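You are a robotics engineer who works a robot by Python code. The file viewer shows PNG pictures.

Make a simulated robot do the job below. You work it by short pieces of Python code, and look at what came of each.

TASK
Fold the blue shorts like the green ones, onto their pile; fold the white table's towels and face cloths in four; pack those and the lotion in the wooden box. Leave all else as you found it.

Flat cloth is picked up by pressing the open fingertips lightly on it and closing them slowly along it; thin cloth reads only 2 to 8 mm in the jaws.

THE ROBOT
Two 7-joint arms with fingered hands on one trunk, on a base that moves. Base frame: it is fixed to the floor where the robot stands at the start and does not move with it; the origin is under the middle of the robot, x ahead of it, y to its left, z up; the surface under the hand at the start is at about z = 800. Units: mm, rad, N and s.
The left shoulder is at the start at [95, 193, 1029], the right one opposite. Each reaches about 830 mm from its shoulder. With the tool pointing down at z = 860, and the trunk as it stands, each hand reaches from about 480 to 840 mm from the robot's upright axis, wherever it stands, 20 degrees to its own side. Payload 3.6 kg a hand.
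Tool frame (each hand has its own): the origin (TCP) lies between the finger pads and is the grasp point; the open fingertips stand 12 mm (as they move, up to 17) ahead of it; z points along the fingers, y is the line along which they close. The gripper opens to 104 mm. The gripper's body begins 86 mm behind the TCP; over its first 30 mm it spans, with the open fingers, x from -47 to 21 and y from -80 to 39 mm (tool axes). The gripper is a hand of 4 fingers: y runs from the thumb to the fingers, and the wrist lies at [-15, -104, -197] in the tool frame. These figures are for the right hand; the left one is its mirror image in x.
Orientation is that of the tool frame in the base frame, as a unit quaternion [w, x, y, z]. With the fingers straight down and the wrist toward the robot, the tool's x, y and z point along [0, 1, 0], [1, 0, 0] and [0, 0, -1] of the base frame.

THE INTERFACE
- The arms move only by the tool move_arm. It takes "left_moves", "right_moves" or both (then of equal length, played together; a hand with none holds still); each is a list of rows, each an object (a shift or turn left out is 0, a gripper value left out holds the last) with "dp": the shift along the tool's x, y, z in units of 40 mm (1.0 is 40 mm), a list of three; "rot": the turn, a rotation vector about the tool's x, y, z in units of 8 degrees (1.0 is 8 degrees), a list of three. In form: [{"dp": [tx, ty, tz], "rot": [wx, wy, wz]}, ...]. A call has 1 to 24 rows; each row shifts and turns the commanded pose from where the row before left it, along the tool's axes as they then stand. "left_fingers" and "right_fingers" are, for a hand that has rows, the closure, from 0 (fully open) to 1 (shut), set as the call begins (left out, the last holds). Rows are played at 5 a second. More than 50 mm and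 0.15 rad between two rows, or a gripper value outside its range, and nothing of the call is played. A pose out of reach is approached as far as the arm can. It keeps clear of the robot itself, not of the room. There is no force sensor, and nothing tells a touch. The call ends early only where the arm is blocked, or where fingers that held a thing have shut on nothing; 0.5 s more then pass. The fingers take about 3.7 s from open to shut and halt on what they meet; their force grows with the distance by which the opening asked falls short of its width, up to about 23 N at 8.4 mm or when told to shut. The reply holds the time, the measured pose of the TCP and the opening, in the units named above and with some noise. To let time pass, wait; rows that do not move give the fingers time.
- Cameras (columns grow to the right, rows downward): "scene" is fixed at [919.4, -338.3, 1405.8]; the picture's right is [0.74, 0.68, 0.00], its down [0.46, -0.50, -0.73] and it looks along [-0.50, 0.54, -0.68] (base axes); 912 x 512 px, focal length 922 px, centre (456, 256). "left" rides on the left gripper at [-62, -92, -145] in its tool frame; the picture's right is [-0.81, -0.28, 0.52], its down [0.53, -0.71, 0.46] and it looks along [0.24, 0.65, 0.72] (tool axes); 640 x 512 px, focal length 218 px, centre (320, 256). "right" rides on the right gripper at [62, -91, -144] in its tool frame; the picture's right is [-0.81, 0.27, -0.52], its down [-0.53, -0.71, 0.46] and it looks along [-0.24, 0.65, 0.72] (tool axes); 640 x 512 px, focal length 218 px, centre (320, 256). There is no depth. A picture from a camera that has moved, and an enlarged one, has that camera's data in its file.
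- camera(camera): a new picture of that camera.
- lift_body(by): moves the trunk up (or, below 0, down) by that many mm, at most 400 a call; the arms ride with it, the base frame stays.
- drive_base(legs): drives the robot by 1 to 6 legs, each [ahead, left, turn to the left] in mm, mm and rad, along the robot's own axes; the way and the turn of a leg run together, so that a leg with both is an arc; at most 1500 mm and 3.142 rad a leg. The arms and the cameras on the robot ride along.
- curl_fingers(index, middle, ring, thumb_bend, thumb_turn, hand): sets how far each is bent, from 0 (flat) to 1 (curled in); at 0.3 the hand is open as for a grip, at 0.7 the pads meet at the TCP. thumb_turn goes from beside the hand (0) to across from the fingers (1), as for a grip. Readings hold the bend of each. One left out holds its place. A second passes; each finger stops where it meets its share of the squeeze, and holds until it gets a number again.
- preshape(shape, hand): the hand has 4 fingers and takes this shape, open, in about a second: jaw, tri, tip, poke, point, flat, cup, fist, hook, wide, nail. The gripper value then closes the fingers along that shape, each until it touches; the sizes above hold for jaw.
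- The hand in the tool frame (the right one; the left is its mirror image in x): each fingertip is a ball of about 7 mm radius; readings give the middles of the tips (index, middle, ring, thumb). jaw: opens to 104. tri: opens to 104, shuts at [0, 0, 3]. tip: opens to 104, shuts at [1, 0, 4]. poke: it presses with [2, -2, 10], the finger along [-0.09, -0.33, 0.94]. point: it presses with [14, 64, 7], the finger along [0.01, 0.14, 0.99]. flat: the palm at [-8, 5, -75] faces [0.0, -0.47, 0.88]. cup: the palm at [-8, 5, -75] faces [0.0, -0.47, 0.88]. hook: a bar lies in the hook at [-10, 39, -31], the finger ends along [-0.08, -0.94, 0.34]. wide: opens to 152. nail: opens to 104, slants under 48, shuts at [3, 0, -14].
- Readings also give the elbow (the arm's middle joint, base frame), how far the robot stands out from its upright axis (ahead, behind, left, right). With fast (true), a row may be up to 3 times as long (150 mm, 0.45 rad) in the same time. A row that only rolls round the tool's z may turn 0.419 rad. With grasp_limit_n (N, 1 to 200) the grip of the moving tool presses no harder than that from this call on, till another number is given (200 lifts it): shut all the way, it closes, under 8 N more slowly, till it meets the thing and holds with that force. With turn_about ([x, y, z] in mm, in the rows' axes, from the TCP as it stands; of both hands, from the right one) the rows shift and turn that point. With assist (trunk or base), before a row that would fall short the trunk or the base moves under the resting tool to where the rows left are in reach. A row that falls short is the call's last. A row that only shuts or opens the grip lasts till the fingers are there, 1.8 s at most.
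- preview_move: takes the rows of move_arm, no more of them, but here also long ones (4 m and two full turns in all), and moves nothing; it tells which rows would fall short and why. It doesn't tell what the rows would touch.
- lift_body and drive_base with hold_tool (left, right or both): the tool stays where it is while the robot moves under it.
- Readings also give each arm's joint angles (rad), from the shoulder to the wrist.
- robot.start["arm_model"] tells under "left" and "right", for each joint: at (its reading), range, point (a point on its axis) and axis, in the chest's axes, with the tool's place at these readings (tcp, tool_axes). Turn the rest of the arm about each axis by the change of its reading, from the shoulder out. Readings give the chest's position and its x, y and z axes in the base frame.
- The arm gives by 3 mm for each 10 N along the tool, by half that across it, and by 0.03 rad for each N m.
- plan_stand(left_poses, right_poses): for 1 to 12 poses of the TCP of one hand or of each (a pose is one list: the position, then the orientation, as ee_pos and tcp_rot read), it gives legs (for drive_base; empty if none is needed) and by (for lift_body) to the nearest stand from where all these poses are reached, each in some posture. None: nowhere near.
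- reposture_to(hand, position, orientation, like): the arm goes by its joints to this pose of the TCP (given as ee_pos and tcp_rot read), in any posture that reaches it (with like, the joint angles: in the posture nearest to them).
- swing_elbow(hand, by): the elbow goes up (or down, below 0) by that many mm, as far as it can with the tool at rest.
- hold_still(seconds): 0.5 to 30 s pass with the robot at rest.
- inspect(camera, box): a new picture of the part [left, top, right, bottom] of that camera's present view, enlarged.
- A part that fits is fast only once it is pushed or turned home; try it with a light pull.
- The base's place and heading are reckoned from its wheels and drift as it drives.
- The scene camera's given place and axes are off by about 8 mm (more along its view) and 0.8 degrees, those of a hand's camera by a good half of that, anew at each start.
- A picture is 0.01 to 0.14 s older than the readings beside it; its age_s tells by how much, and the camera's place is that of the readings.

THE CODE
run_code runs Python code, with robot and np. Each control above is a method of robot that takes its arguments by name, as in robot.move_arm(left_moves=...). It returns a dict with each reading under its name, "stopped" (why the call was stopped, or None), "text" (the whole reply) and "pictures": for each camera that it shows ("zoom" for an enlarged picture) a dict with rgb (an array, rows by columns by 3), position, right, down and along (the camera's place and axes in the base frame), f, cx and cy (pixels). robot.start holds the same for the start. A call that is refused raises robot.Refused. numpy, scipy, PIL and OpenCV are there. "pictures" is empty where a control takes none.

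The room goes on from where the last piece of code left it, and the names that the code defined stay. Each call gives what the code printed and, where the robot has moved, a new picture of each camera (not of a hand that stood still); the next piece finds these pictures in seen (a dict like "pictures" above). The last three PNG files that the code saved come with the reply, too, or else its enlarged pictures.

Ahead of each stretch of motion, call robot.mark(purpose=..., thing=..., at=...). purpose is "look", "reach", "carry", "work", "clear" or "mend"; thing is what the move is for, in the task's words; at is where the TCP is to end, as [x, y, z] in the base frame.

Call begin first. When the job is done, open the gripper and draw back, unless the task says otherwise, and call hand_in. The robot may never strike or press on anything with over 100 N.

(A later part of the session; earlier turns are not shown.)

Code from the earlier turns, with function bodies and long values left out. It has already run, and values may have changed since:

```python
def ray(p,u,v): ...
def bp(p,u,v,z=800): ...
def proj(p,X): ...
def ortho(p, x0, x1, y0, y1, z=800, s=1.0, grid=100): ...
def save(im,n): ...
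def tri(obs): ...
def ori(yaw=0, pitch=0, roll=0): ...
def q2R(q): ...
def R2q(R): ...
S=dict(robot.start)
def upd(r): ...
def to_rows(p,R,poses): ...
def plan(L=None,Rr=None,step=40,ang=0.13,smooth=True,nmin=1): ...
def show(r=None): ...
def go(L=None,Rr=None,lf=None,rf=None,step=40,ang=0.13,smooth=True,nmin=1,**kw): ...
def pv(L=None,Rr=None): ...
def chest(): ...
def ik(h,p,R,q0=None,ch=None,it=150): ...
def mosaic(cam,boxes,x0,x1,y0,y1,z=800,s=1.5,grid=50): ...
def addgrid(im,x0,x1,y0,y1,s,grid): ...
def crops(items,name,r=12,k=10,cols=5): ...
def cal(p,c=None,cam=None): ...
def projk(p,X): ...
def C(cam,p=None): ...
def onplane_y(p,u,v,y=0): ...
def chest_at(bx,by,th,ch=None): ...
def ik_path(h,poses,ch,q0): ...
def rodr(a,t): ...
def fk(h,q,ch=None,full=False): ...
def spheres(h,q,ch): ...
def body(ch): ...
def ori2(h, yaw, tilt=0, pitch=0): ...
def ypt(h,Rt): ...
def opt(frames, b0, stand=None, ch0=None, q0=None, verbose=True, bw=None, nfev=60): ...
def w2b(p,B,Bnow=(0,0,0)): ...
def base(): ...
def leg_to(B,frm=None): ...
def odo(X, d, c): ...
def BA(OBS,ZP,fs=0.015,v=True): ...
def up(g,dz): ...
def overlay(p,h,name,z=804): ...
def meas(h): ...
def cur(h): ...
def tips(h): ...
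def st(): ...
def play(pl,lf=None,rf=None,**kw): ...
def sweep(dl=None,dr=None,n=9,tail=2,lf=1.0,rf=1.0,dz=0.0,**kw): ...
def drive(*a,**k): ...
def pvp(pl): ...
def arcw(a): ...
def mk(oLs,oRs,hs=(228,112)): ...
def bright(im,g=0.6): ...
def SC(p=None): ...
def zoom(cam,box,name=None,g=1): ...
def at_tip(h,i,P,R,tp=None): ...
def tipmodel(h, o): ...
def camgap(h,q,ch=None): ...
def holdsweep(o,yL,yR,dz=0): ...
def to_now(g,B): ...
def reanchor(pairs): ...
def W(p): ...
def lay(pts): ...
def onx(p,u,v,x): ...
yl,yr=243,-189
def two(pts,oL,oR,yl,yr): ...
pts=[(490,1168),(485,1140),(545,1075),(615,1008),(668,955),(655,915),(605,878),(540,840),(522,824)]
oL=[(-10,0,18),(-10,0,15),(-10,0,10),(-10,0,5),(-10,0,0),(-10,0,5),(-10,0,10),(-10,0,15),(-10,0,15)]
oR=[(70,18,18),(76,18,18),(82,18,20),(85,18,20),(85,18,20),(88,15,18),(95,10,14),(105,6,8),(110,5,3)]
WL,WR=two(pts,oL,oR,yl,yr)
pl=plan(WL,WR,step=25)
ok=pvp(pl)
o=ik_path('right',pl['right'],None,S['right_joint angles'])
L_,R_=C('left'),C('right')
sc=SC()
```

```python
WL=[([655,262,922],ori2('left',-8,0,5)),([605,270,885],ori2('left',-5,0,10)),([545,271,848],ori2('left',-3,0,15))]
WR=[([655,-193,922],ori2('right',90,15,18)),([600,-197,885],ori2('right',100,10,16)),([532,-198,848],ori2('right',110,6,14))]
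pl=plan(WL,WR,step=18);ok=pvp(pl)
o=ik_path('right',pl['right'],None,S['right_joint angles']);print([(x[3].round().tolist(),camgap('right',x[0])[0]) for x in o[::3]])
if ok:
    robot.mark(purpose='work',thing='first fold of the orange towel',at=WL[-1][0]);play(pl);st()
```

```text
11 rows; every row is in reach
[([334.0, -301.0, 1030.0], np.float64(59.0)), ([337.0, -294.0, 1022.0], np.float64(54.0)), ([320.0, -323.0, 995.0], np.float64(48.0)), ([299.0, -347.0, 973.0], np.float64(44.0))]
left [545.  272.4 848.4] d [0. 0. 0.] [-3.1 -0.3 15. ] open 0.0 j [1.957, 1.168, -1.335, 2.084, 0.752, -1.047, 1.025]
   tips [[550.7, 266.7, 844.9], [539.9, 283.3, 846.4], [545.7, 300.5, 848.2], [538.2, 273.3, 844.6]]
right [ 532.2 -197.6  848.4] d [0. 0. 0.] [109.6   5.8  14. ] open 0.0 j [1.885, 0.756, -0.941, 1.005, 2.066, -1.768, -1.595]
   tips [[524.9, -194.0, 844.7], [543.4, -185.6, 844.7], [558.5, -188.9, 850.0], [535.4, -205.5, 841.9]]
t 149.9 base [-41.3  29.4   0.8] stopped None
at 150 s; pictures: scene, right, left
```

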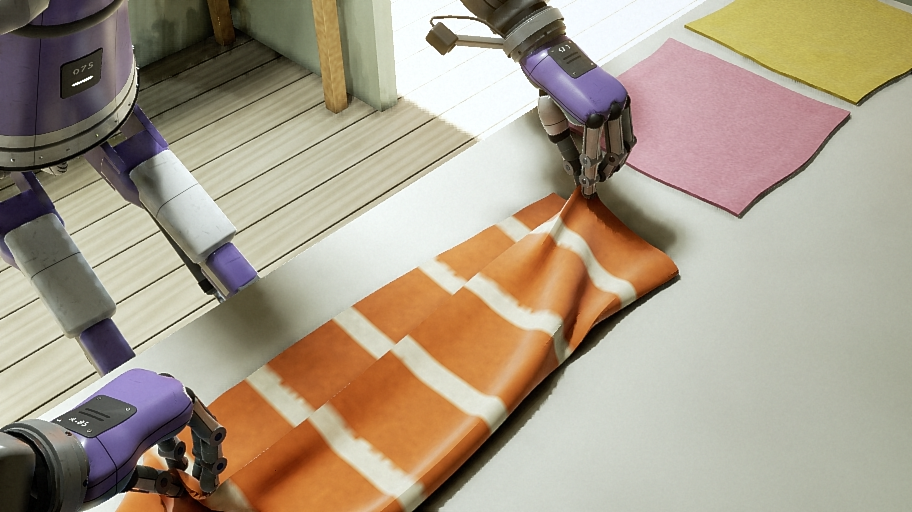

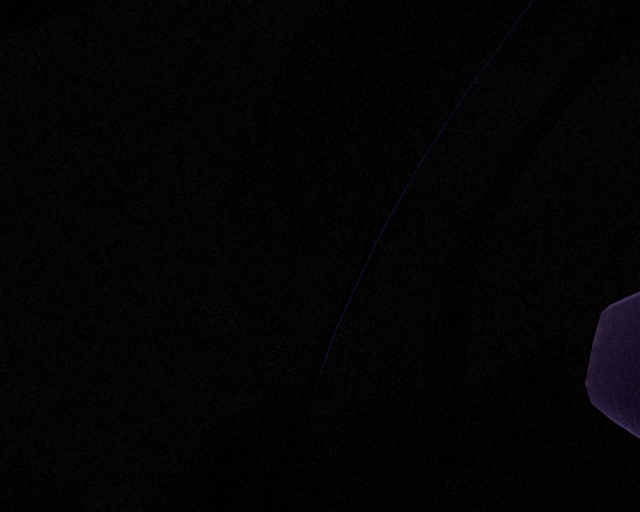

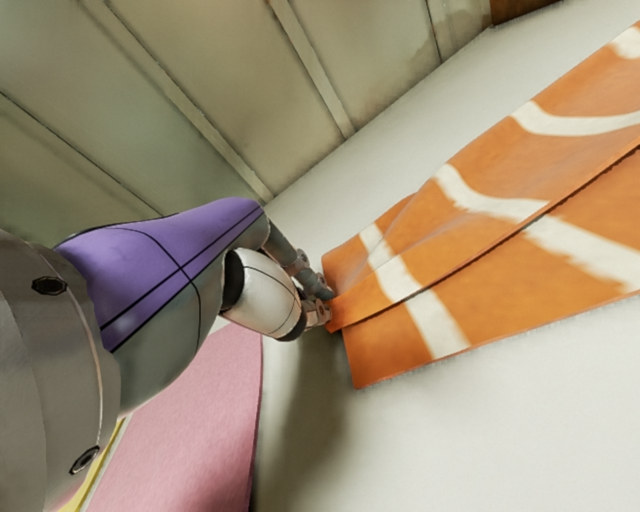

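```python
WL=[([520,273,832],ori2('left',-3,0,15)),([503,274,821],ori2('left',-3,0,15))]
WR=[([506,-202,832],ori2('right',110,6,12)),([488,-205,823],ori2('right',112,6,10))]
pl=plan(WL,WR,step=14)
if pvp(pl):
    play(pl);st()
    zs=zoom('scene',[100,120,720,512]);save(ortho(zs,420,720,-320,340,z=808,s=1.5,grid=50),'a.png');zoom('left',[270,220,470,380],'b.png',.8)
```

```text
4 rows; every row is in reach
left [503.5 273.  822. ] d [ 0.5 -1.   1. ] [-3.2  0.4 15.1] open 0.0 j [1.901, 1.26, -1.388, 2.238, 0.627, -1.044, 1.138]
   tips [[509.2, 267.3, 818.4], [498.4, 283.9, 820.1], [504.2, 301.1, 822.2], [496.7, 273.9, 818.2]]
right [ 488.8 -204.8  823.6] d [0.8 0.2 0.6] [112.2   6.3   9.9] open 0.0 j [1.756, 0.906, -0.918, 1.309, 2.059, -1.686, -1.555]
   tips [[481.5, -201.7, 819.5], [499.6, -192.6, 819.4], [514.5, -194.5, 825.5], [492.5, -212.9, 817.7]]
t 151.4 base [-41.3  29.4   0.8] stopped None
at 151 s; pictures: scene, right, left, a.png, b.png
```

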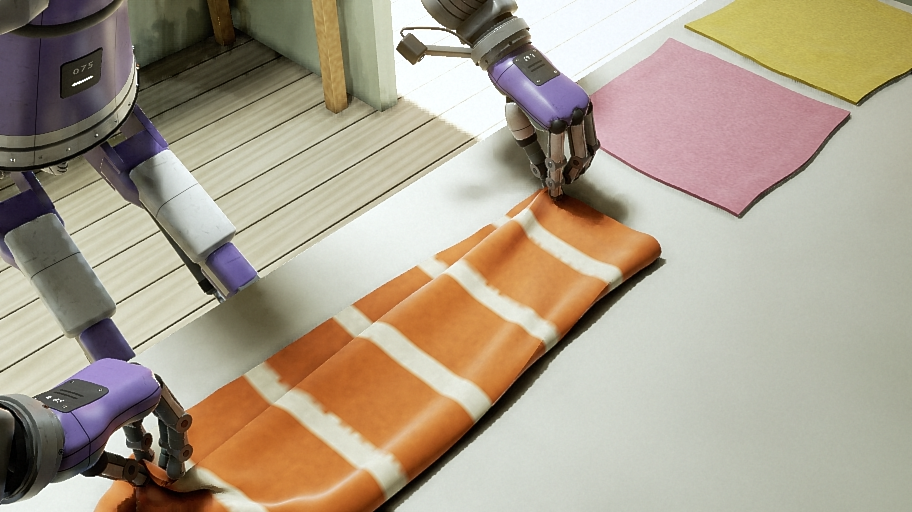

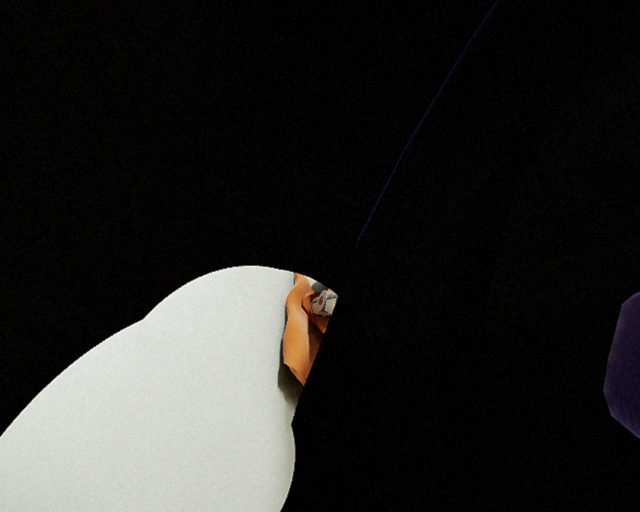

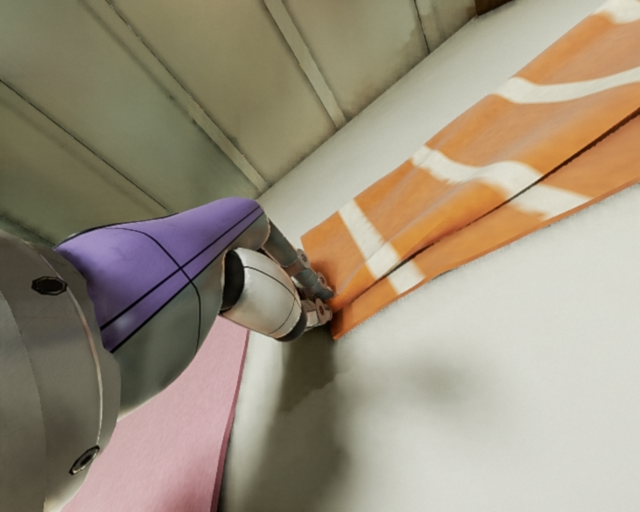

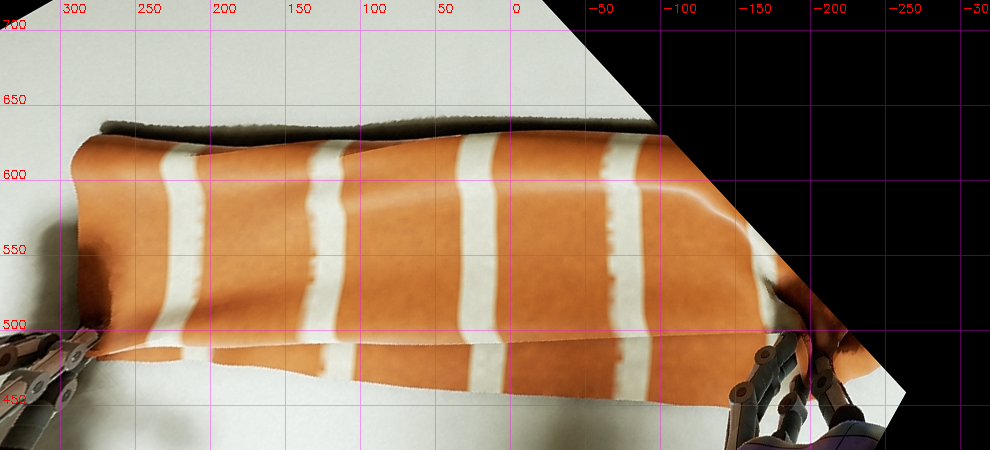

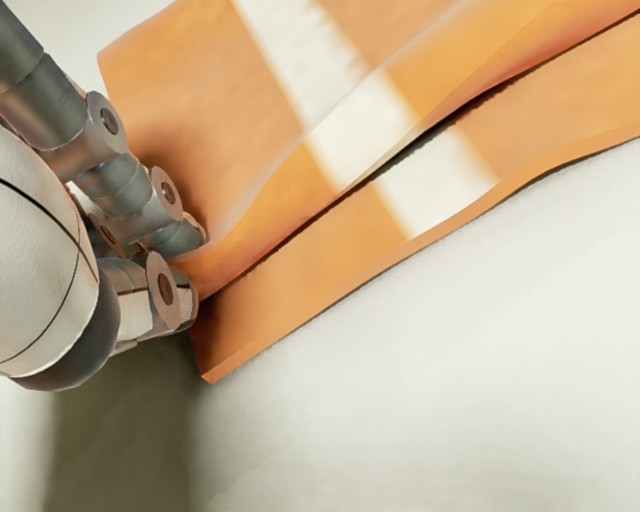

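```python
WL=[([497,275,831],ori2('left',-3,0,15)),([487,276,828],ori2('left',-3,0,12))]
WR=[([478,-212,836],ori2('right',114,6,10)),([457,-220,831],ori2('right',116,6,10))]
pl=plan(WL,WR,step=10)
if pvp(pl):
    play(pl);st()
    zs=zoom('scene',[60,120,680,512]);save(ortho(zs,400,700,-320,340,z=808,s=1.5,grid=50),'a.png');zoom('scene',[40,380,300,512],'b.png',.8)
```

```text
5 rows; every row is in reach
left [487.6 274.8 827.9] d [ 0.6 -1.2 -0.1] [-3.1  0.4 12.2] open 0.0 j [1.925, 1.286, -1.37, 2.272, 0.719, -1.089, 1.103]
   tips [[493.2, 269.1, 824.0], [482.4, 285.7, 826.3], [488.3, 302.9, 828.1], [480.6, 275.7, 824.4]]
right [ 457.5 -219.6  831.4] d [0.5 0.4 0.4] [116.5   6.4  10. ] open 0.0 j [1.74, 0.997, -0.923, 1.412, 2.121, -1.719, -1.59]
   tips [[450.0, -217.1, 827.3], [467.3, -206.6, 827.3], [482.2, -204.6, 832.3], [461.8, -227.4, 825.5]]
t 152.8 base [-41.3  29.4   0.8] stopped None
at 153 s; pictures: scene, right, left, a.png, b.png
```

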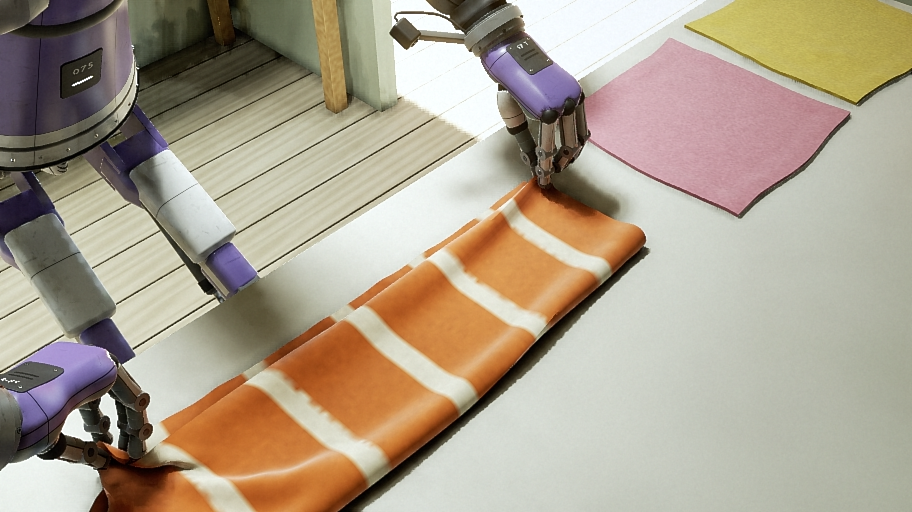

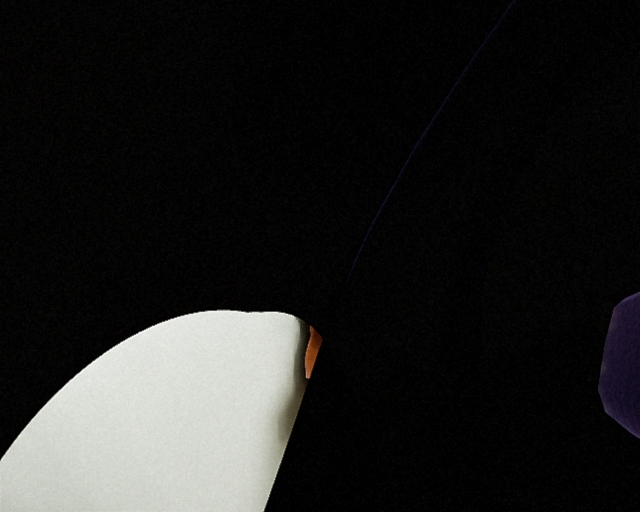

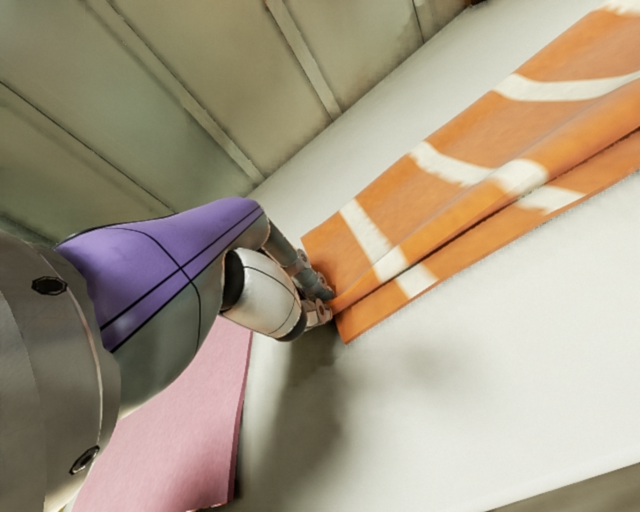

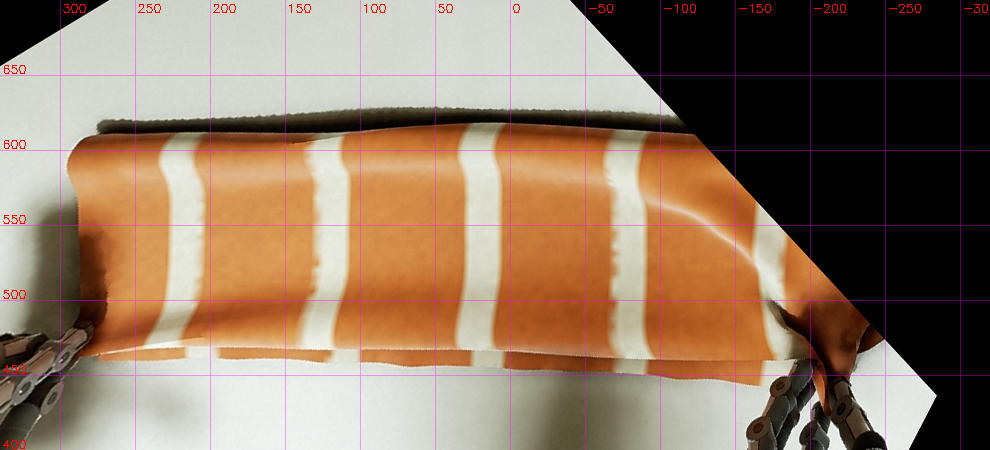

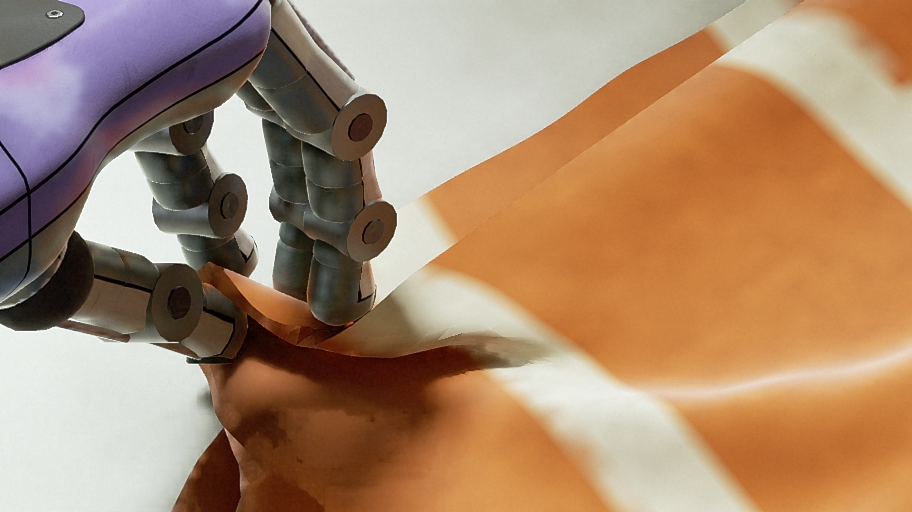

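```python
for o in((150,6,0),(160,10,-10),(145,10,10),(140,15,0)):
    print(o);pl=plan(None,[([462,-236,829],ori2('right',*o))],step=10);pvp(pl);q=ik_path('right',pl['right'],None,S['right_joint angles'])[-1];print(q[0].round(2),q[3].round(),camgap('right',q[0]))
```

```text
(150, 6, 0)
5 rows; every row is in reach
[ 2.02  0.88 -1.27  1.3   2.03 -1.97 -2.08] [ 275. -381.  997.] (np.float64(66.0), np.float64(68.0))
(160, 10, -10)
7 rows; every row is in reach
[ 1.91  0.92 -1.09  1.49  1.86 -1.96 -2.19] [ 261. -392.  982.] (np.float64(73.0), np.float64(60.0))
(145, 10, 10)
4 rows; every row is in reach
[ 2.03  0.87 -1.34  1.14  2.21 -1.97 -2.13] [ 278. -378.  997.] (np.float64(68.0), np.float64(66.0))
(140, 15, 0)
4 rows; every row is in reach
[ 1.78  0.96 -0.93  1.41  2.   -1.87 -1.98] [ 244. -402.  964.] (np.float64(63.0), np.float64(71.0))
at 153 s; pictures: scene
```

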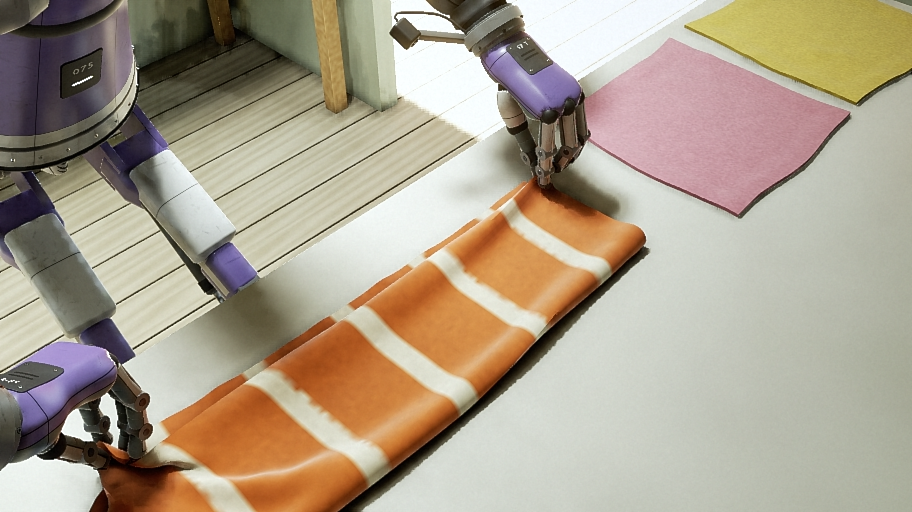

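```python
go([([486,276,824],ori2('left',-3,0,8))],[([462,-236,829],ori2('right',155,8,-5))],step=10)
robot.mark(purpose='clear',thing='orange towel',at=[480,280,900])
a,b=cur('left'),cur('right')
go([(a[0]+[-10,0,2],a[1])],[(b[0]+[-6,0,1],b[1])],lf=0.6,rf=0.6,nmin=7);st()
zoom('scene',[40,380,300,512],'a.png',.8);zoom('left',[270,220,470,380],'b.png',.8);
```

```text
left [476.  276.  825.9] d [ 0.   0.  -0.1] [-3.   0.5  7.9] open 43.1 j [1.944, 1.283, -1.361, 2.269, 0.82, -1.141, 1.056]
   tips [[506.5, 268.0, 825.9], [504.0, 285.8, 824.7], [505.4, 302.0, 829.8], [447.7, 277.3, 819.3]]
right [ 456.5 -236.4  830. ] d [ 0.5 -0.4  0. ] [155.2   7.9  -5.1] open 41.7 j [2.058, 0.935, -1.321, 1.429, 2.009, -1.904, -2.145]
   tips [[429.6, -229.4, 823.4], [436.1, -214.5, 826.5], [442.0, -200.5, 831.5], [482.9, -248.2, 830.0]]
t 156.3 base [-41.3  29.4   0.8] stopped None
at 156 s; pictures: scene, right, left, a.png, b.png
```

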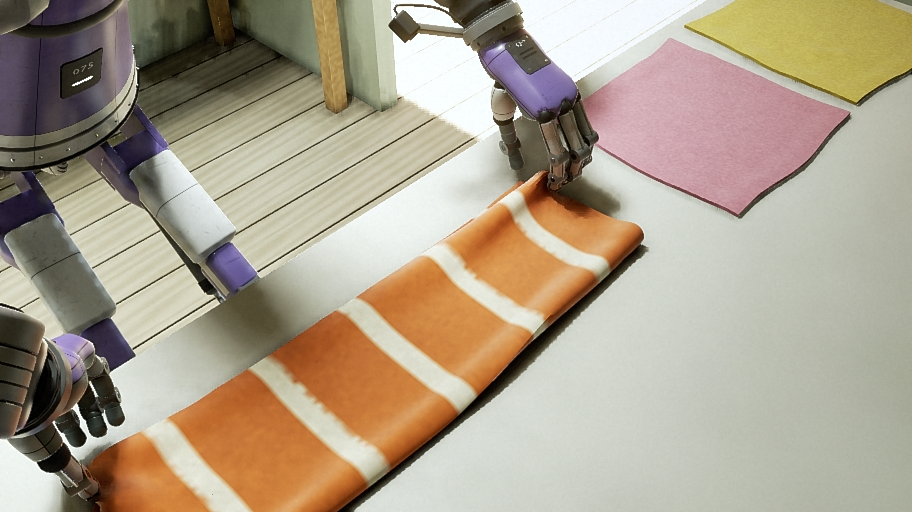

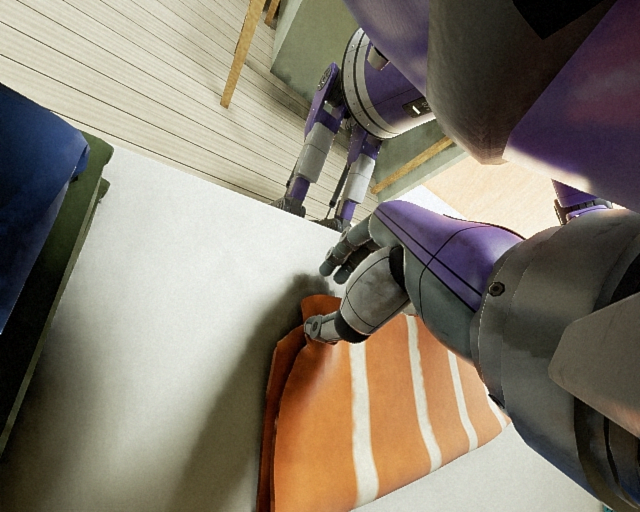

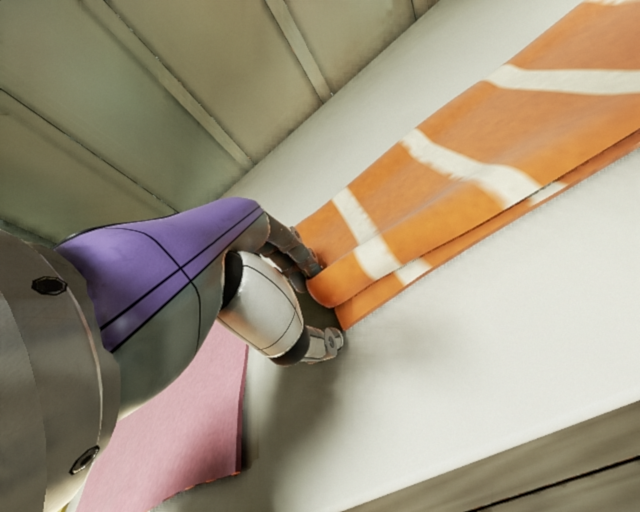

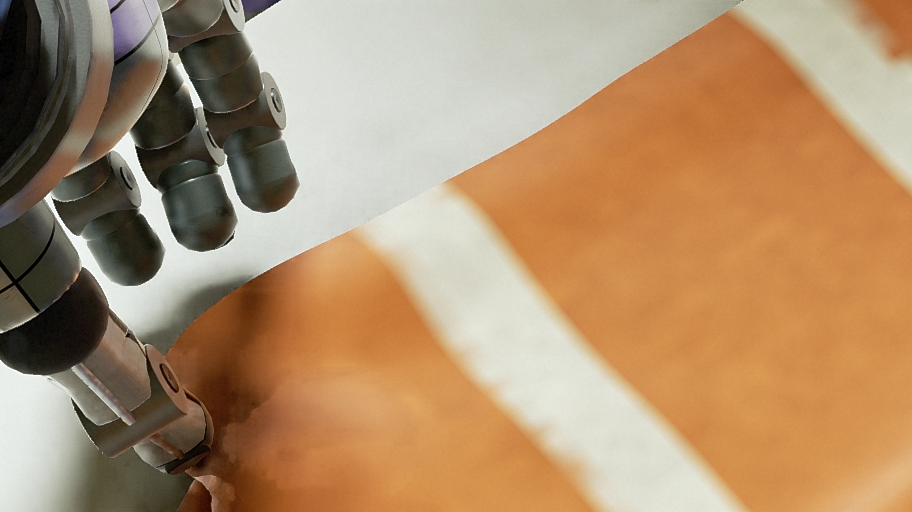

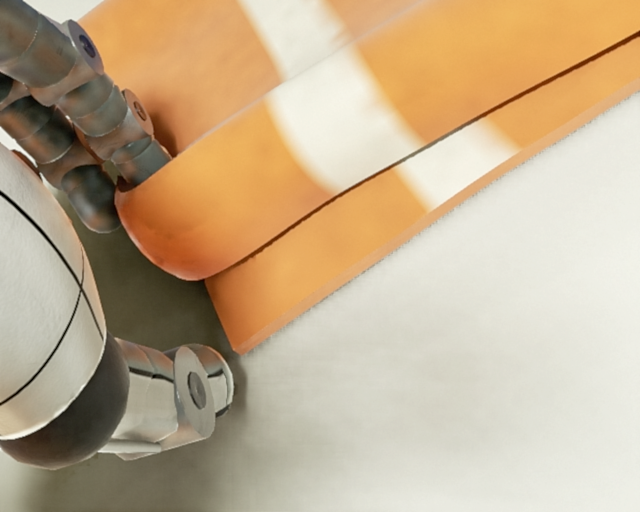

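```python
a,b=cur('left'),cur('right')
gR=([530,14,815.3],ori2('right',90,3,0))
WL=[up(a,25),([495,310,900],ori2('left',-3,0,3)),([540,400,960],ori2('left',-15,0,0))]
WR=[up(b,30),([490,-120,895],ori2('right',120,6,0)),up(gR,55)]
pl=plan(WL,WR,step=30,ang=0.13)
if pvp(pl):
    robot.mark(purpose='reach',thing='orange towel, middle',at=gR[0]);play(pl,0.6,0.3);st()
    zs=zoom('scene',[60,120,680,512]);save(ortho(zs,400,700,-320,340,z=809,s=1.5,grid=50),'a.png')
```

```text
11 rows; every row is in reach
left [539.4 398.7 961.1] d [0. 0. 0.] [-15.    0.1  -0.1] open 41.7 j [2.236, 1.192, -1.197, 1.56, 1.518, -1.332, 0.091]
   tips [[564.9, 386.1, 956.6], [569.0, 401.5, 957.0], [573.8, 418.0, 960.8], [511.3, 406.0, 958.5]]
right [529.3  14.9 870.5] d [0. 0. 0.] [90.3  3.3 -0. ] open 72.0 j [2.204, 0.555, -1.449, 1.454, 1.932, -1.157, -0.742]
   tips [[523.2, 58.7, 866.4], [539.8, 57.3, 867.3], [556.2, 59.1, 871.9], [530.2, -28.8, 866.8]]
t 159.1 base [-41.3  29.4   0.8] stopped None
at 159 s; pictures: scene, right, left, a.png
```

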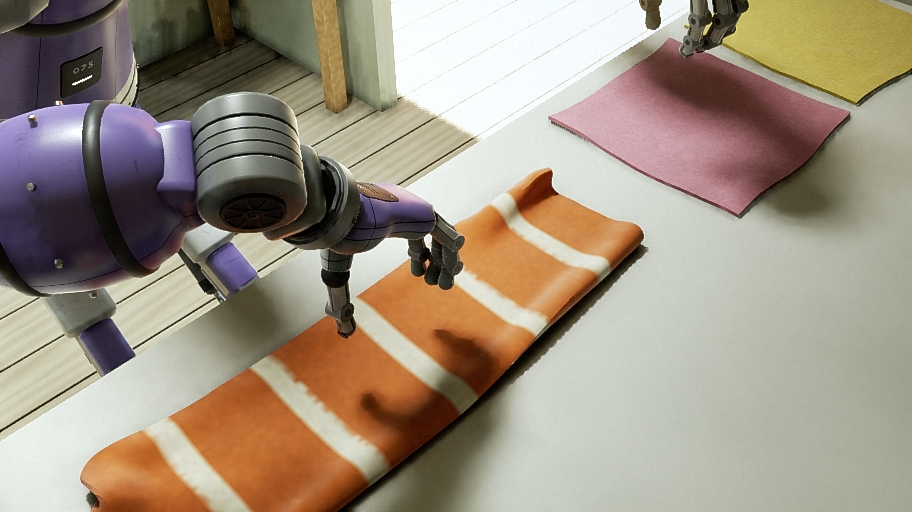

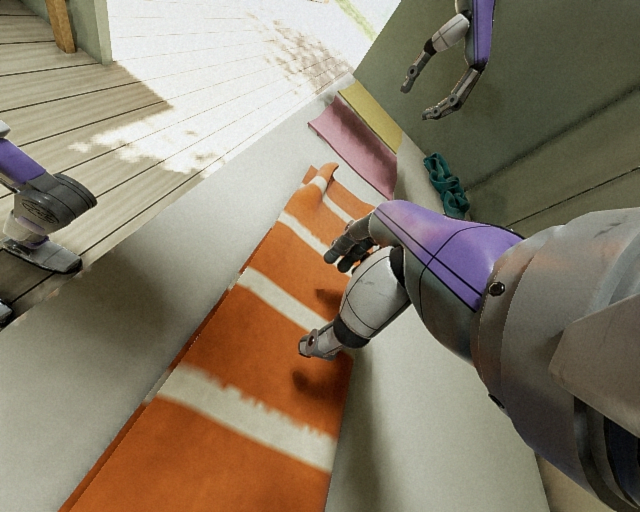

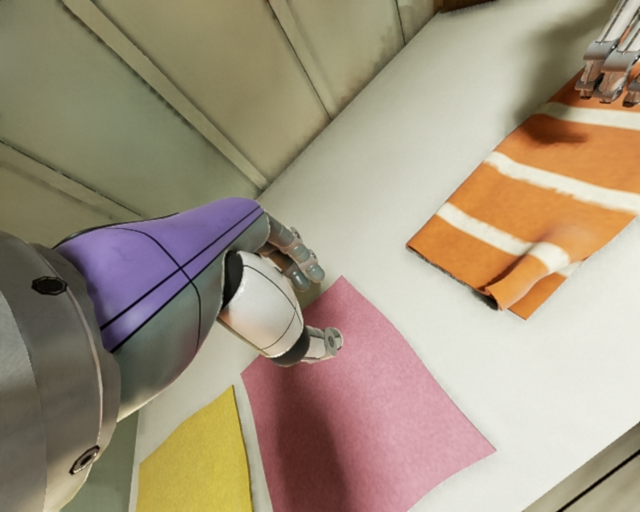

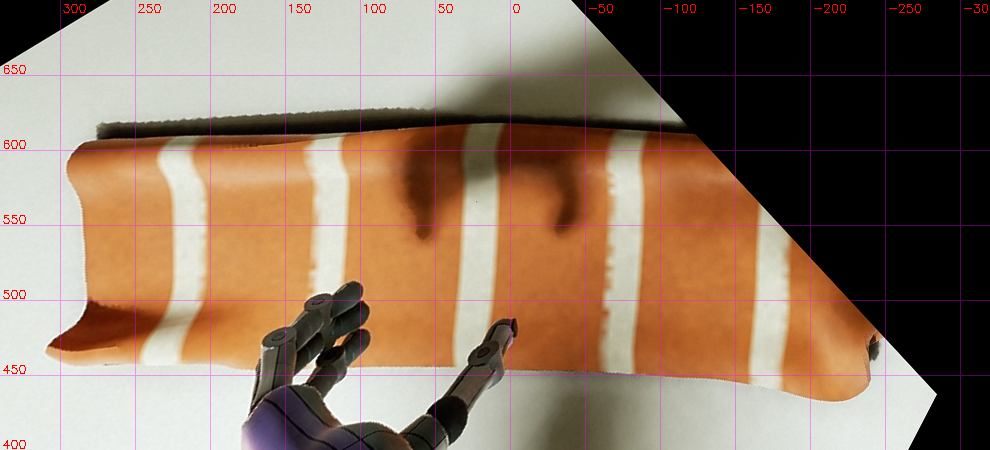

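```python
def pinch(gl=None,gr=None,dl=0,dr=0,n=13,pre=8):
    go([up(gl,pre),gl] if gl else None,[up(gr,pre),gr] if gr else None,step=14);st()
    if S['stopped']:return
    pl={}
    for h,g,d in(('left',gl,dl),('right',gr,dr)):
        if g is None:continue
        y=g[1].apply([0,1,0]);y[2]=0;y/=np.linalg.norm(y)
        pl[h]=[(np.array(g[0],float)+y*d*min(1,(i+1)/n),g[1]) for i in range(n+1)]
    play(pl,1.0 if gl else None,1.0 if gr else None);st();print(S['left_fingertips'],S['right_fingertips'])
gR=([530,14,815.6],ori2('right',90,3,0))
pinch(None,gR,0,0,n=3)
zoom('scene',[280,260,540,450],'a.png',.8);zoom('right',[180,200,420,392],'b.png',.8);
```

```text
left [539.3 398.8 960.8] d [0. 0. 0.] [-14.8   0.1  -0.1] open 41.7 j [2.241, 1.192, -1.196, 1.562, 1.517, -1.337, 0.096]
   tips [[564.8, 386.3, 956.3], [568.9, 401.6, 956.7], [573.7, 418.2, 960.5], [511.2, 406.0, 958.2]]
right [529.3  13.5 817.2] d [-0.7 -0.5  1.6] [90.1  2.9  0.2] open 72.0 j [2.129, 0.565, -1.496, 1.461, 1.901, -1.072, -0.78]
   tips [[523.3, 57.3, 813.4], [540.0, 55.8, 814.1], [556.4, 57.6, 818.5], [530.0, -30.2, 813.4]]
t 160.4 base [-41.3  29.3   0.8] stopped None
left [539.1 398.9 960.6] d [0. 0. 0.] [-14.8   0.1  -0.1] open 41.7 j [2.241, 1.192, -1.196, 1.562, 1.515, -1.337, 0.096]
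   tips [[564.6, 386.4, 956.1], [568.7, 401.7, 956.5], [573.5, 418.3, 960.3], [511.0, 406.1, 958.0]]
right [529.3  14.  818.4] d [-0.7  0.   2.8] [90.1  3.   0.2] open 0.0 j [2.131, 0.564, -1.494, 1.461, 1.902, -1.073, -0.78]
   tips [[523.0, 17.8, 814.8], [543.0, 14.3, 814.7], [557.2, 14.1, 818.8], [529.9, -3.3, 814.0]]
t 164.9 base [-41.3  29.4   0.8] stopped None
[[-5.6, 27.9, 4.4], [10.3, 27.9, 4.1], [27.5, 28.3, 0.3], [-0.2, -29.0, 2.6]] [[6.5, 3.8, 3.3], [-13.5, 0.3, 4.4], [-27.9, 0.0, 1.1], [-0.3, -17.3, 4.4]]
at 165 s; pictures: scene, right, a.png, b.png
```

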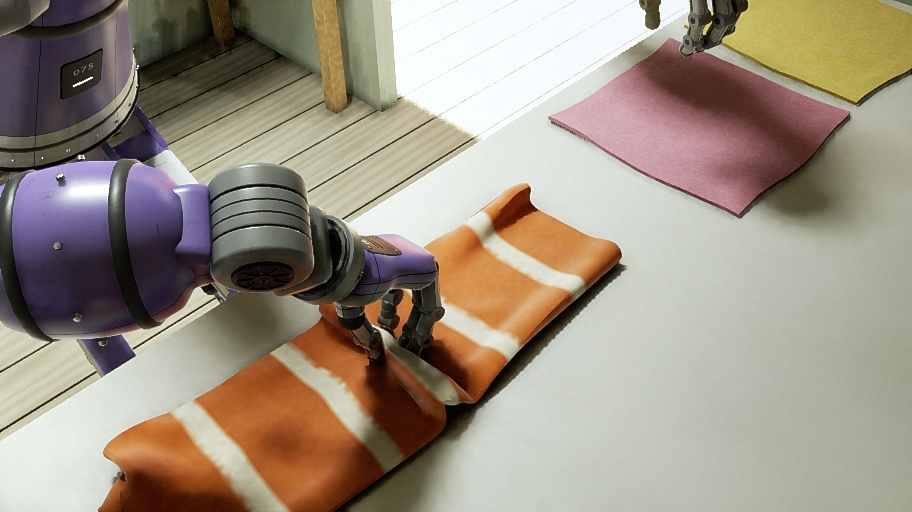

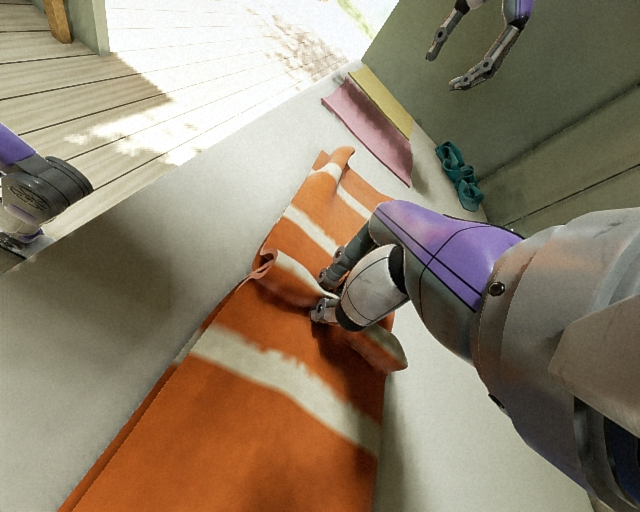

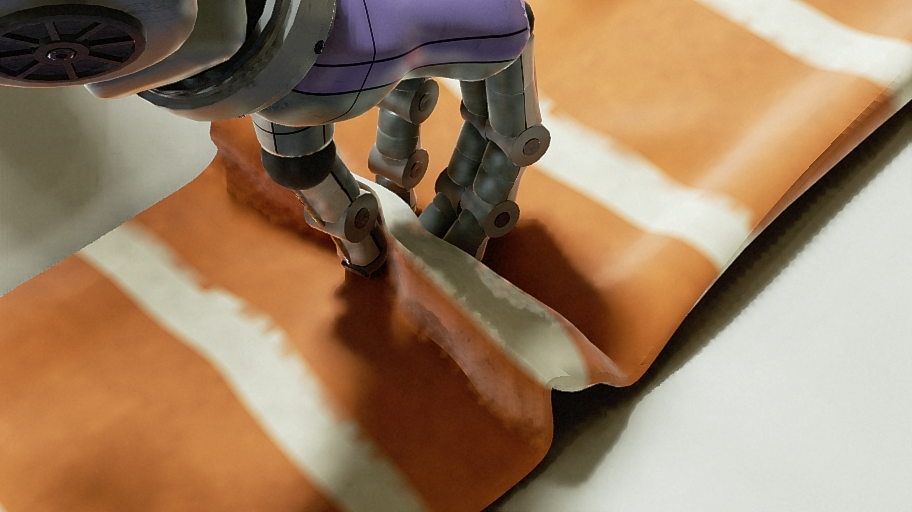

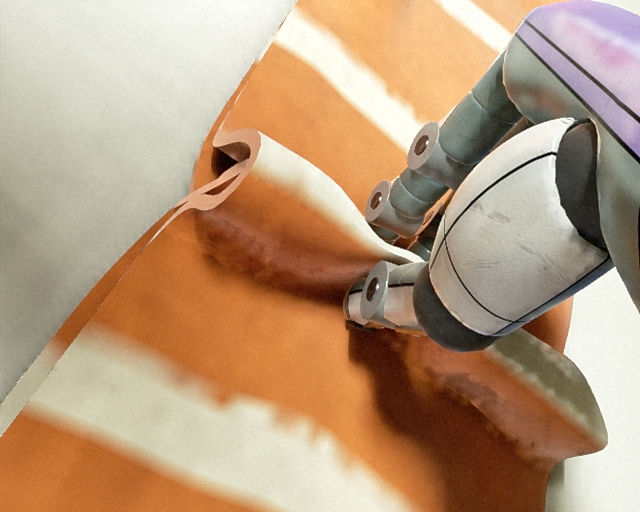

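```python
WR=[([530,14,900],ori2('right',90,3,0)),([533,20,1040],ori2('right',90,3,5)),([535,70,1115],ori2('right',90,3,15)),([535,215,1120],ori2('right',90,3,25))]
lay=[([535,200,1075],ori2('right',90,3,28)),([535,150,1020],ori2('right',90,3,30)),([535,40,925],ori2('right',90,3,33)),([535,-50,855],ori2('right',90,3,36)),([535,-85,833],ori2('right',90,3,38))]
WL=[([540,420,965],ori2('left',-15))]*2+[([560,470,975],ori2('left',-25)),([580,520,985],ori2('left',-35))]
pl=plan(WL+[WL[-1]]*5,WR+lay,step=30);ok=pvp(pl)
o=ik_path('right',pl['right'],None,S['right_joint angles']);print([(x[3].round().tolist(),camgap('right',x[0])[0]) for x in o[::5]],o[-1][3])
if ok:
    robot.mark(purpose='work',thing='second fold of the orange towel',at=WR[-1][0]);go(WL,WR,step=26);st()
```

```text
30 rows; every row is in reach
[([335.0, -299.0, 1023.0], np.float64(83.0)), ([336.0, -284.0, 1088.0], np.float64(73.0)), ([341.0, -229.0, 1133.0], np.float64(72.0)), ([353.0, -150.0, 1119.0], np.float64(84.0)), ([349.0, -265.0, 1024.0], np.float64(88.0)), ([301.0, -340.0, 956.0], np.float64(83.0))] [ 261.86454272 -370.25652088  922.20743337]
left [579.3 517.6 985.6] d [0. 0. 0.] [-35.    0.2  -0.2] open 41.7 j [2.496, 0.705, -1.189, 0.148, 1.63, -1.607, -1.119]
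   tips [[599.0, 497.0, 981.1], [608.1, 510.1, 981.5], [618.3, 523.9, 985.3], [555.4, 534.1, 983.1]]
right [ 536.3  213.7 1120.5] d [0. 0. 0.] [89.9  2.7 25.1] open 0.0 j [2.485, 0.03, -1.192, 0.831, 2.168, -1.154, -0.698]
   tips [[529.6, 220.8, 1118.1], [547.3, 219.2, 1116.5], [564.2, 213.6, 1120.7], [536.2, 201.3, 1111.2]]
t 169.2 base [-41.4  29.3   0.8] stopped None
at 169 s; pictures: scene, right, left
```

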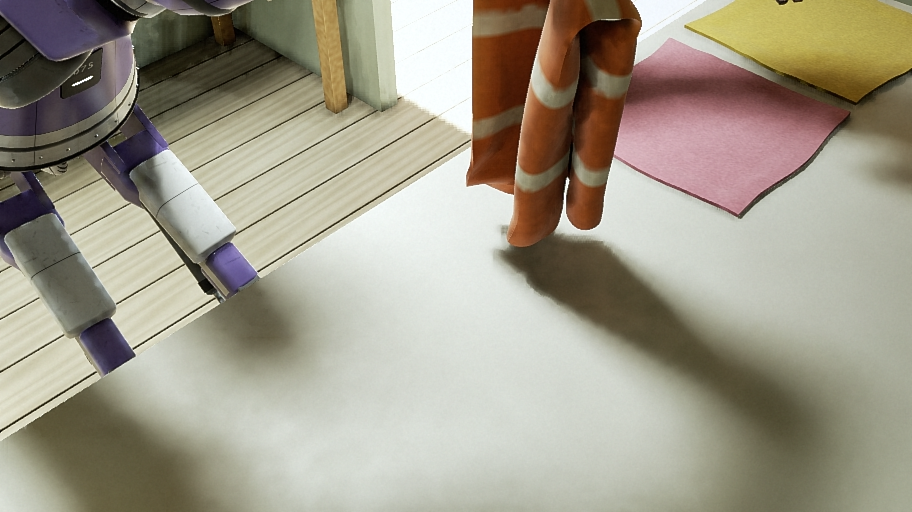

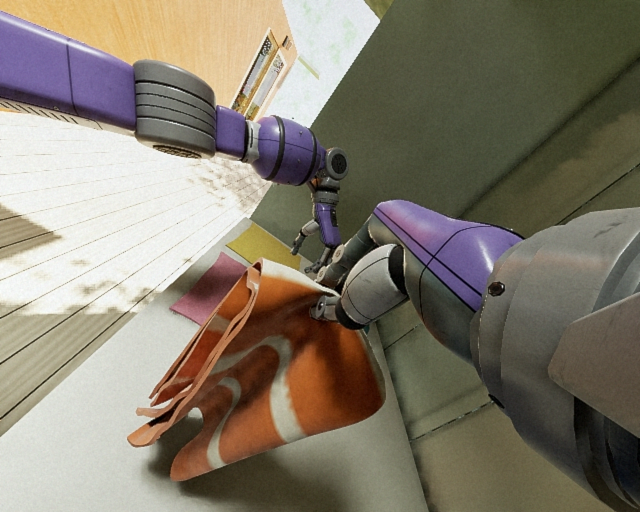

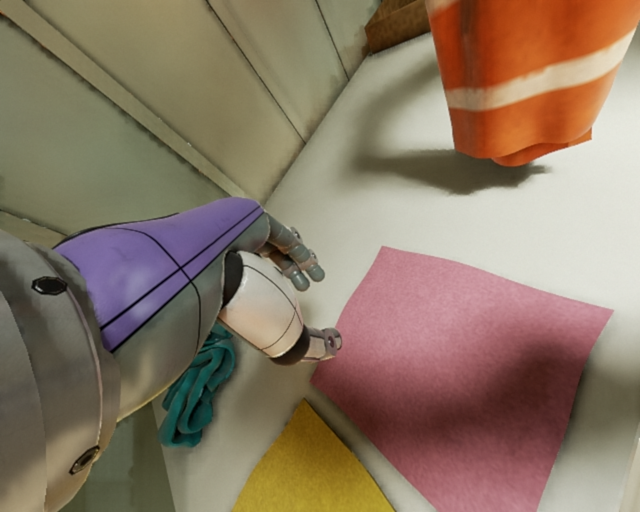

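```python
zr=zoom('right',[110,240,410,490],'a.png',.75);zs=zoom('scene',[380,0,720,260],'b.png',.6);zl=zoom('left',[410,0,640,190],'c.png',.9)
R_=C('right');L_=C('left');sc=SC()
print('near open corner',tri([(R_,128,439),(sc,467,185)]),'near fold corner',tri([(R_,176,481),(sc,515,246)]),'far fold corner',tri([(sc,588,229),(L_,457,151)]))
for u,v in((500,160),(540,148),(590,130)):
    d=ray(L_,u,v);o=L_['position'];print((o+d*(865-o[2])/d[2]).round())
```

```text
near open corner (array([470.87440951, 173.35076234, 868.5948625 ]), [array([-0.3,  0.2]), array([ 0.3, -0.2])]) near fold corner (array([541.34703572, 161.19432097, 841.416004  ]), [array([ 0.6, -0.6]), array([-0.6,  0.2])]) far fold corner (array([589.99054165, 216.75061197, 853.79130067]), [array([6.2, 1.5]), array([ 4.5, -1.8])])
[534. 250. 865.]
[501. 232. 865.]
[467. 209. 865.]
at 173 s; pictures: a.png, b.png, c.png
```

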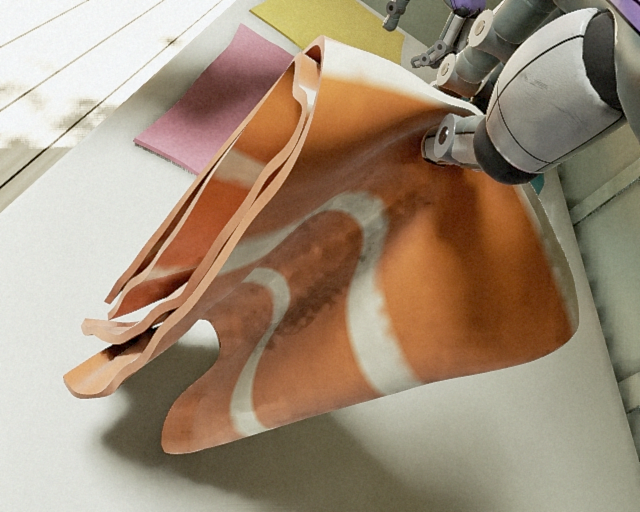

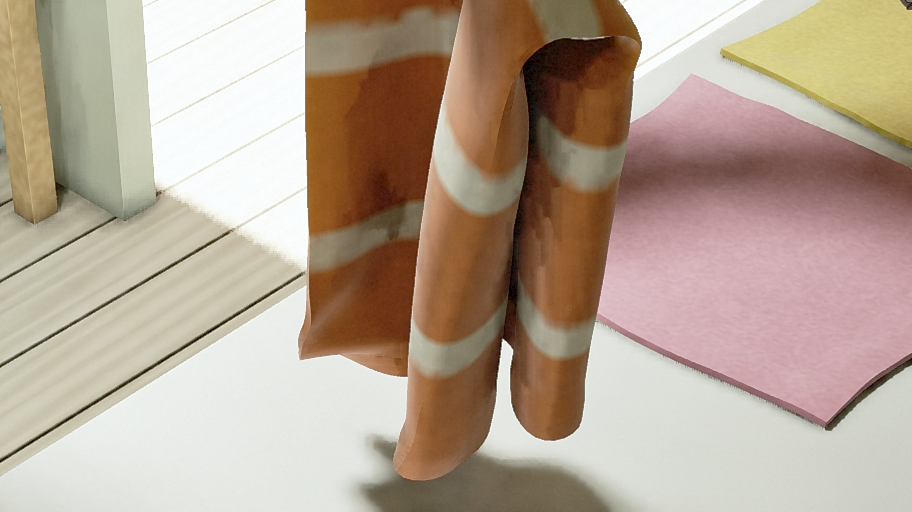

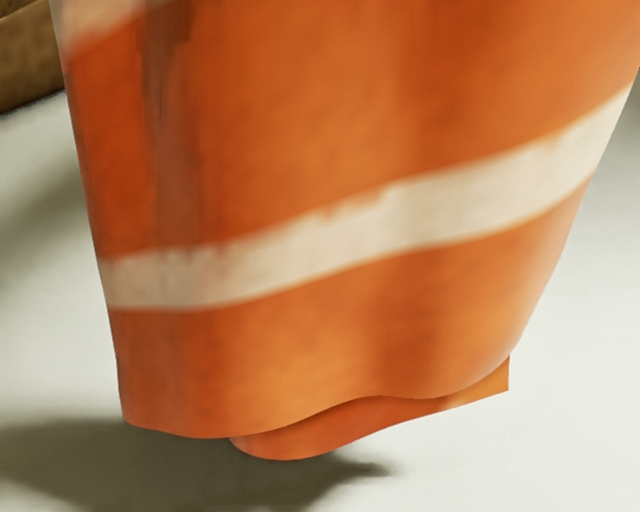

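```python
W1=[([535,40,1128],ori2('right',90,3,25)),([535,-115,1122],ori2('right',90,8,25))]
W2=[([535,-108,1090],ori2('right',90,8,25)),([535,-55,1028],ori2('right',90,6,22)),([535,60,925],ori2('right',90,4,10)),([535,150,858],ori2('right',90,3,-15)),([535,188,834],ori2('right',90,3,-32))]
pl=plan(None,W1+W2,step=30);ok=pvp(pl)
if ok:
    robot.mark(purpose='work',thing='second fold of the orange towel',at=W2[-1][0]);go(None,W1+W2[:3],step=24);st()
    zoom('scene',[240,150,620,512],'a.png',.7)
```

```text
27 rows; right hand would fall short: row 24 (row 24: the arm would meet the robot's body; short by 10.0 mm and 0.07 rad; no clear posture reaches the last pose from here; it does with the base 100.0 mm ahead and 0.0 to the left; it does with the tool turned by [0.192, -0.157, 0.105] rad about the base axes; with assist the robot looks for a place from which the rows are in reach)
at 173 s; pictures: scene
```

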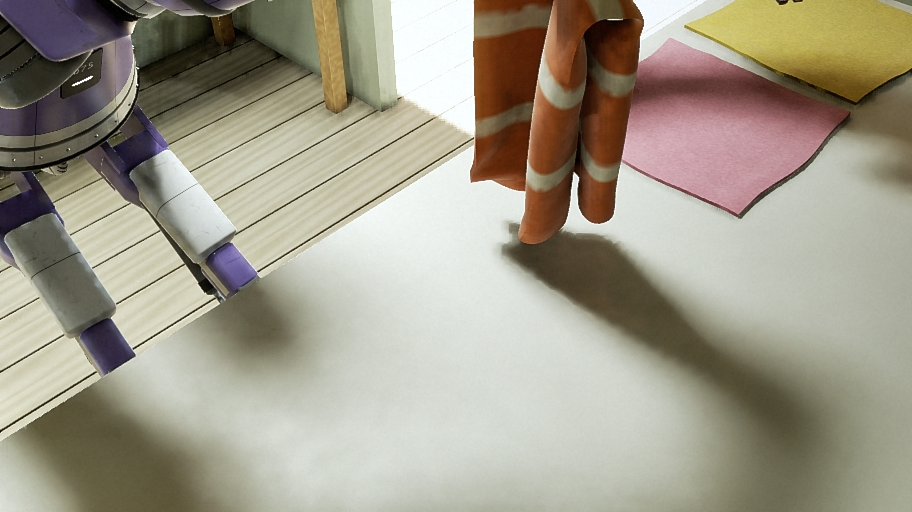

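```python
W1=[([535,20,1128],ori2('right',90,3,25)),([535,-195,1122],ori2('right',88,10,25))]
W2=[([535,-188,1090],ori2('right',88,10,25)),([535,-135,1028],ori2('right',90,8,22)),([535,-20,925],ori2('right',90,4,10)),([535,70,858],ori2('right',90,3,-12)),([535,108,834],ori2('right',90,3,-28))]
pl=plan(None,W1+W2,step=30);ok=pvp(pl)
if ok:
    robot.mark(purpose='work',thing='second fold of the orange towel',at=W2[-1][0]);go(None,W1,step=34);go(None,W2[:3],step=22);st()
    zoom('scene',[140,150,620,512],'a.png',.7)
```

```text
29 rows; every row is in reach
left [579.2 517.8 985.7] d [0. 0. 0.] [-35.    0.2  -0.2] open 41.7 j [2.491, 0.714, -1.145, 0.171, 1.59, -1.611, -1.105]
   tips [[598.9, 497.2, 981.2], [608.0, 510.3, 981.6], [618.2, 524.1, 985.4], [555.3, 534.3, 983.2]]
right [535.4 -19.9 925.9] d [0. 0. 0.] [89.9  4.3 10.1] open 0.0 j [2.169, 0.677, -1.271, 1.454, 2.046, -1.208, -0.838]
   tips [[529.0, -15.0, 921.1], [547.8, -17.8, 922.8], [563.3, -20.1, 926.9], [535.4, -33.6, 918.9]]
t 179.5 base [-41.4  29.3   0.8] stopped None
at 180 s; pictures: scene, right, a.png
```

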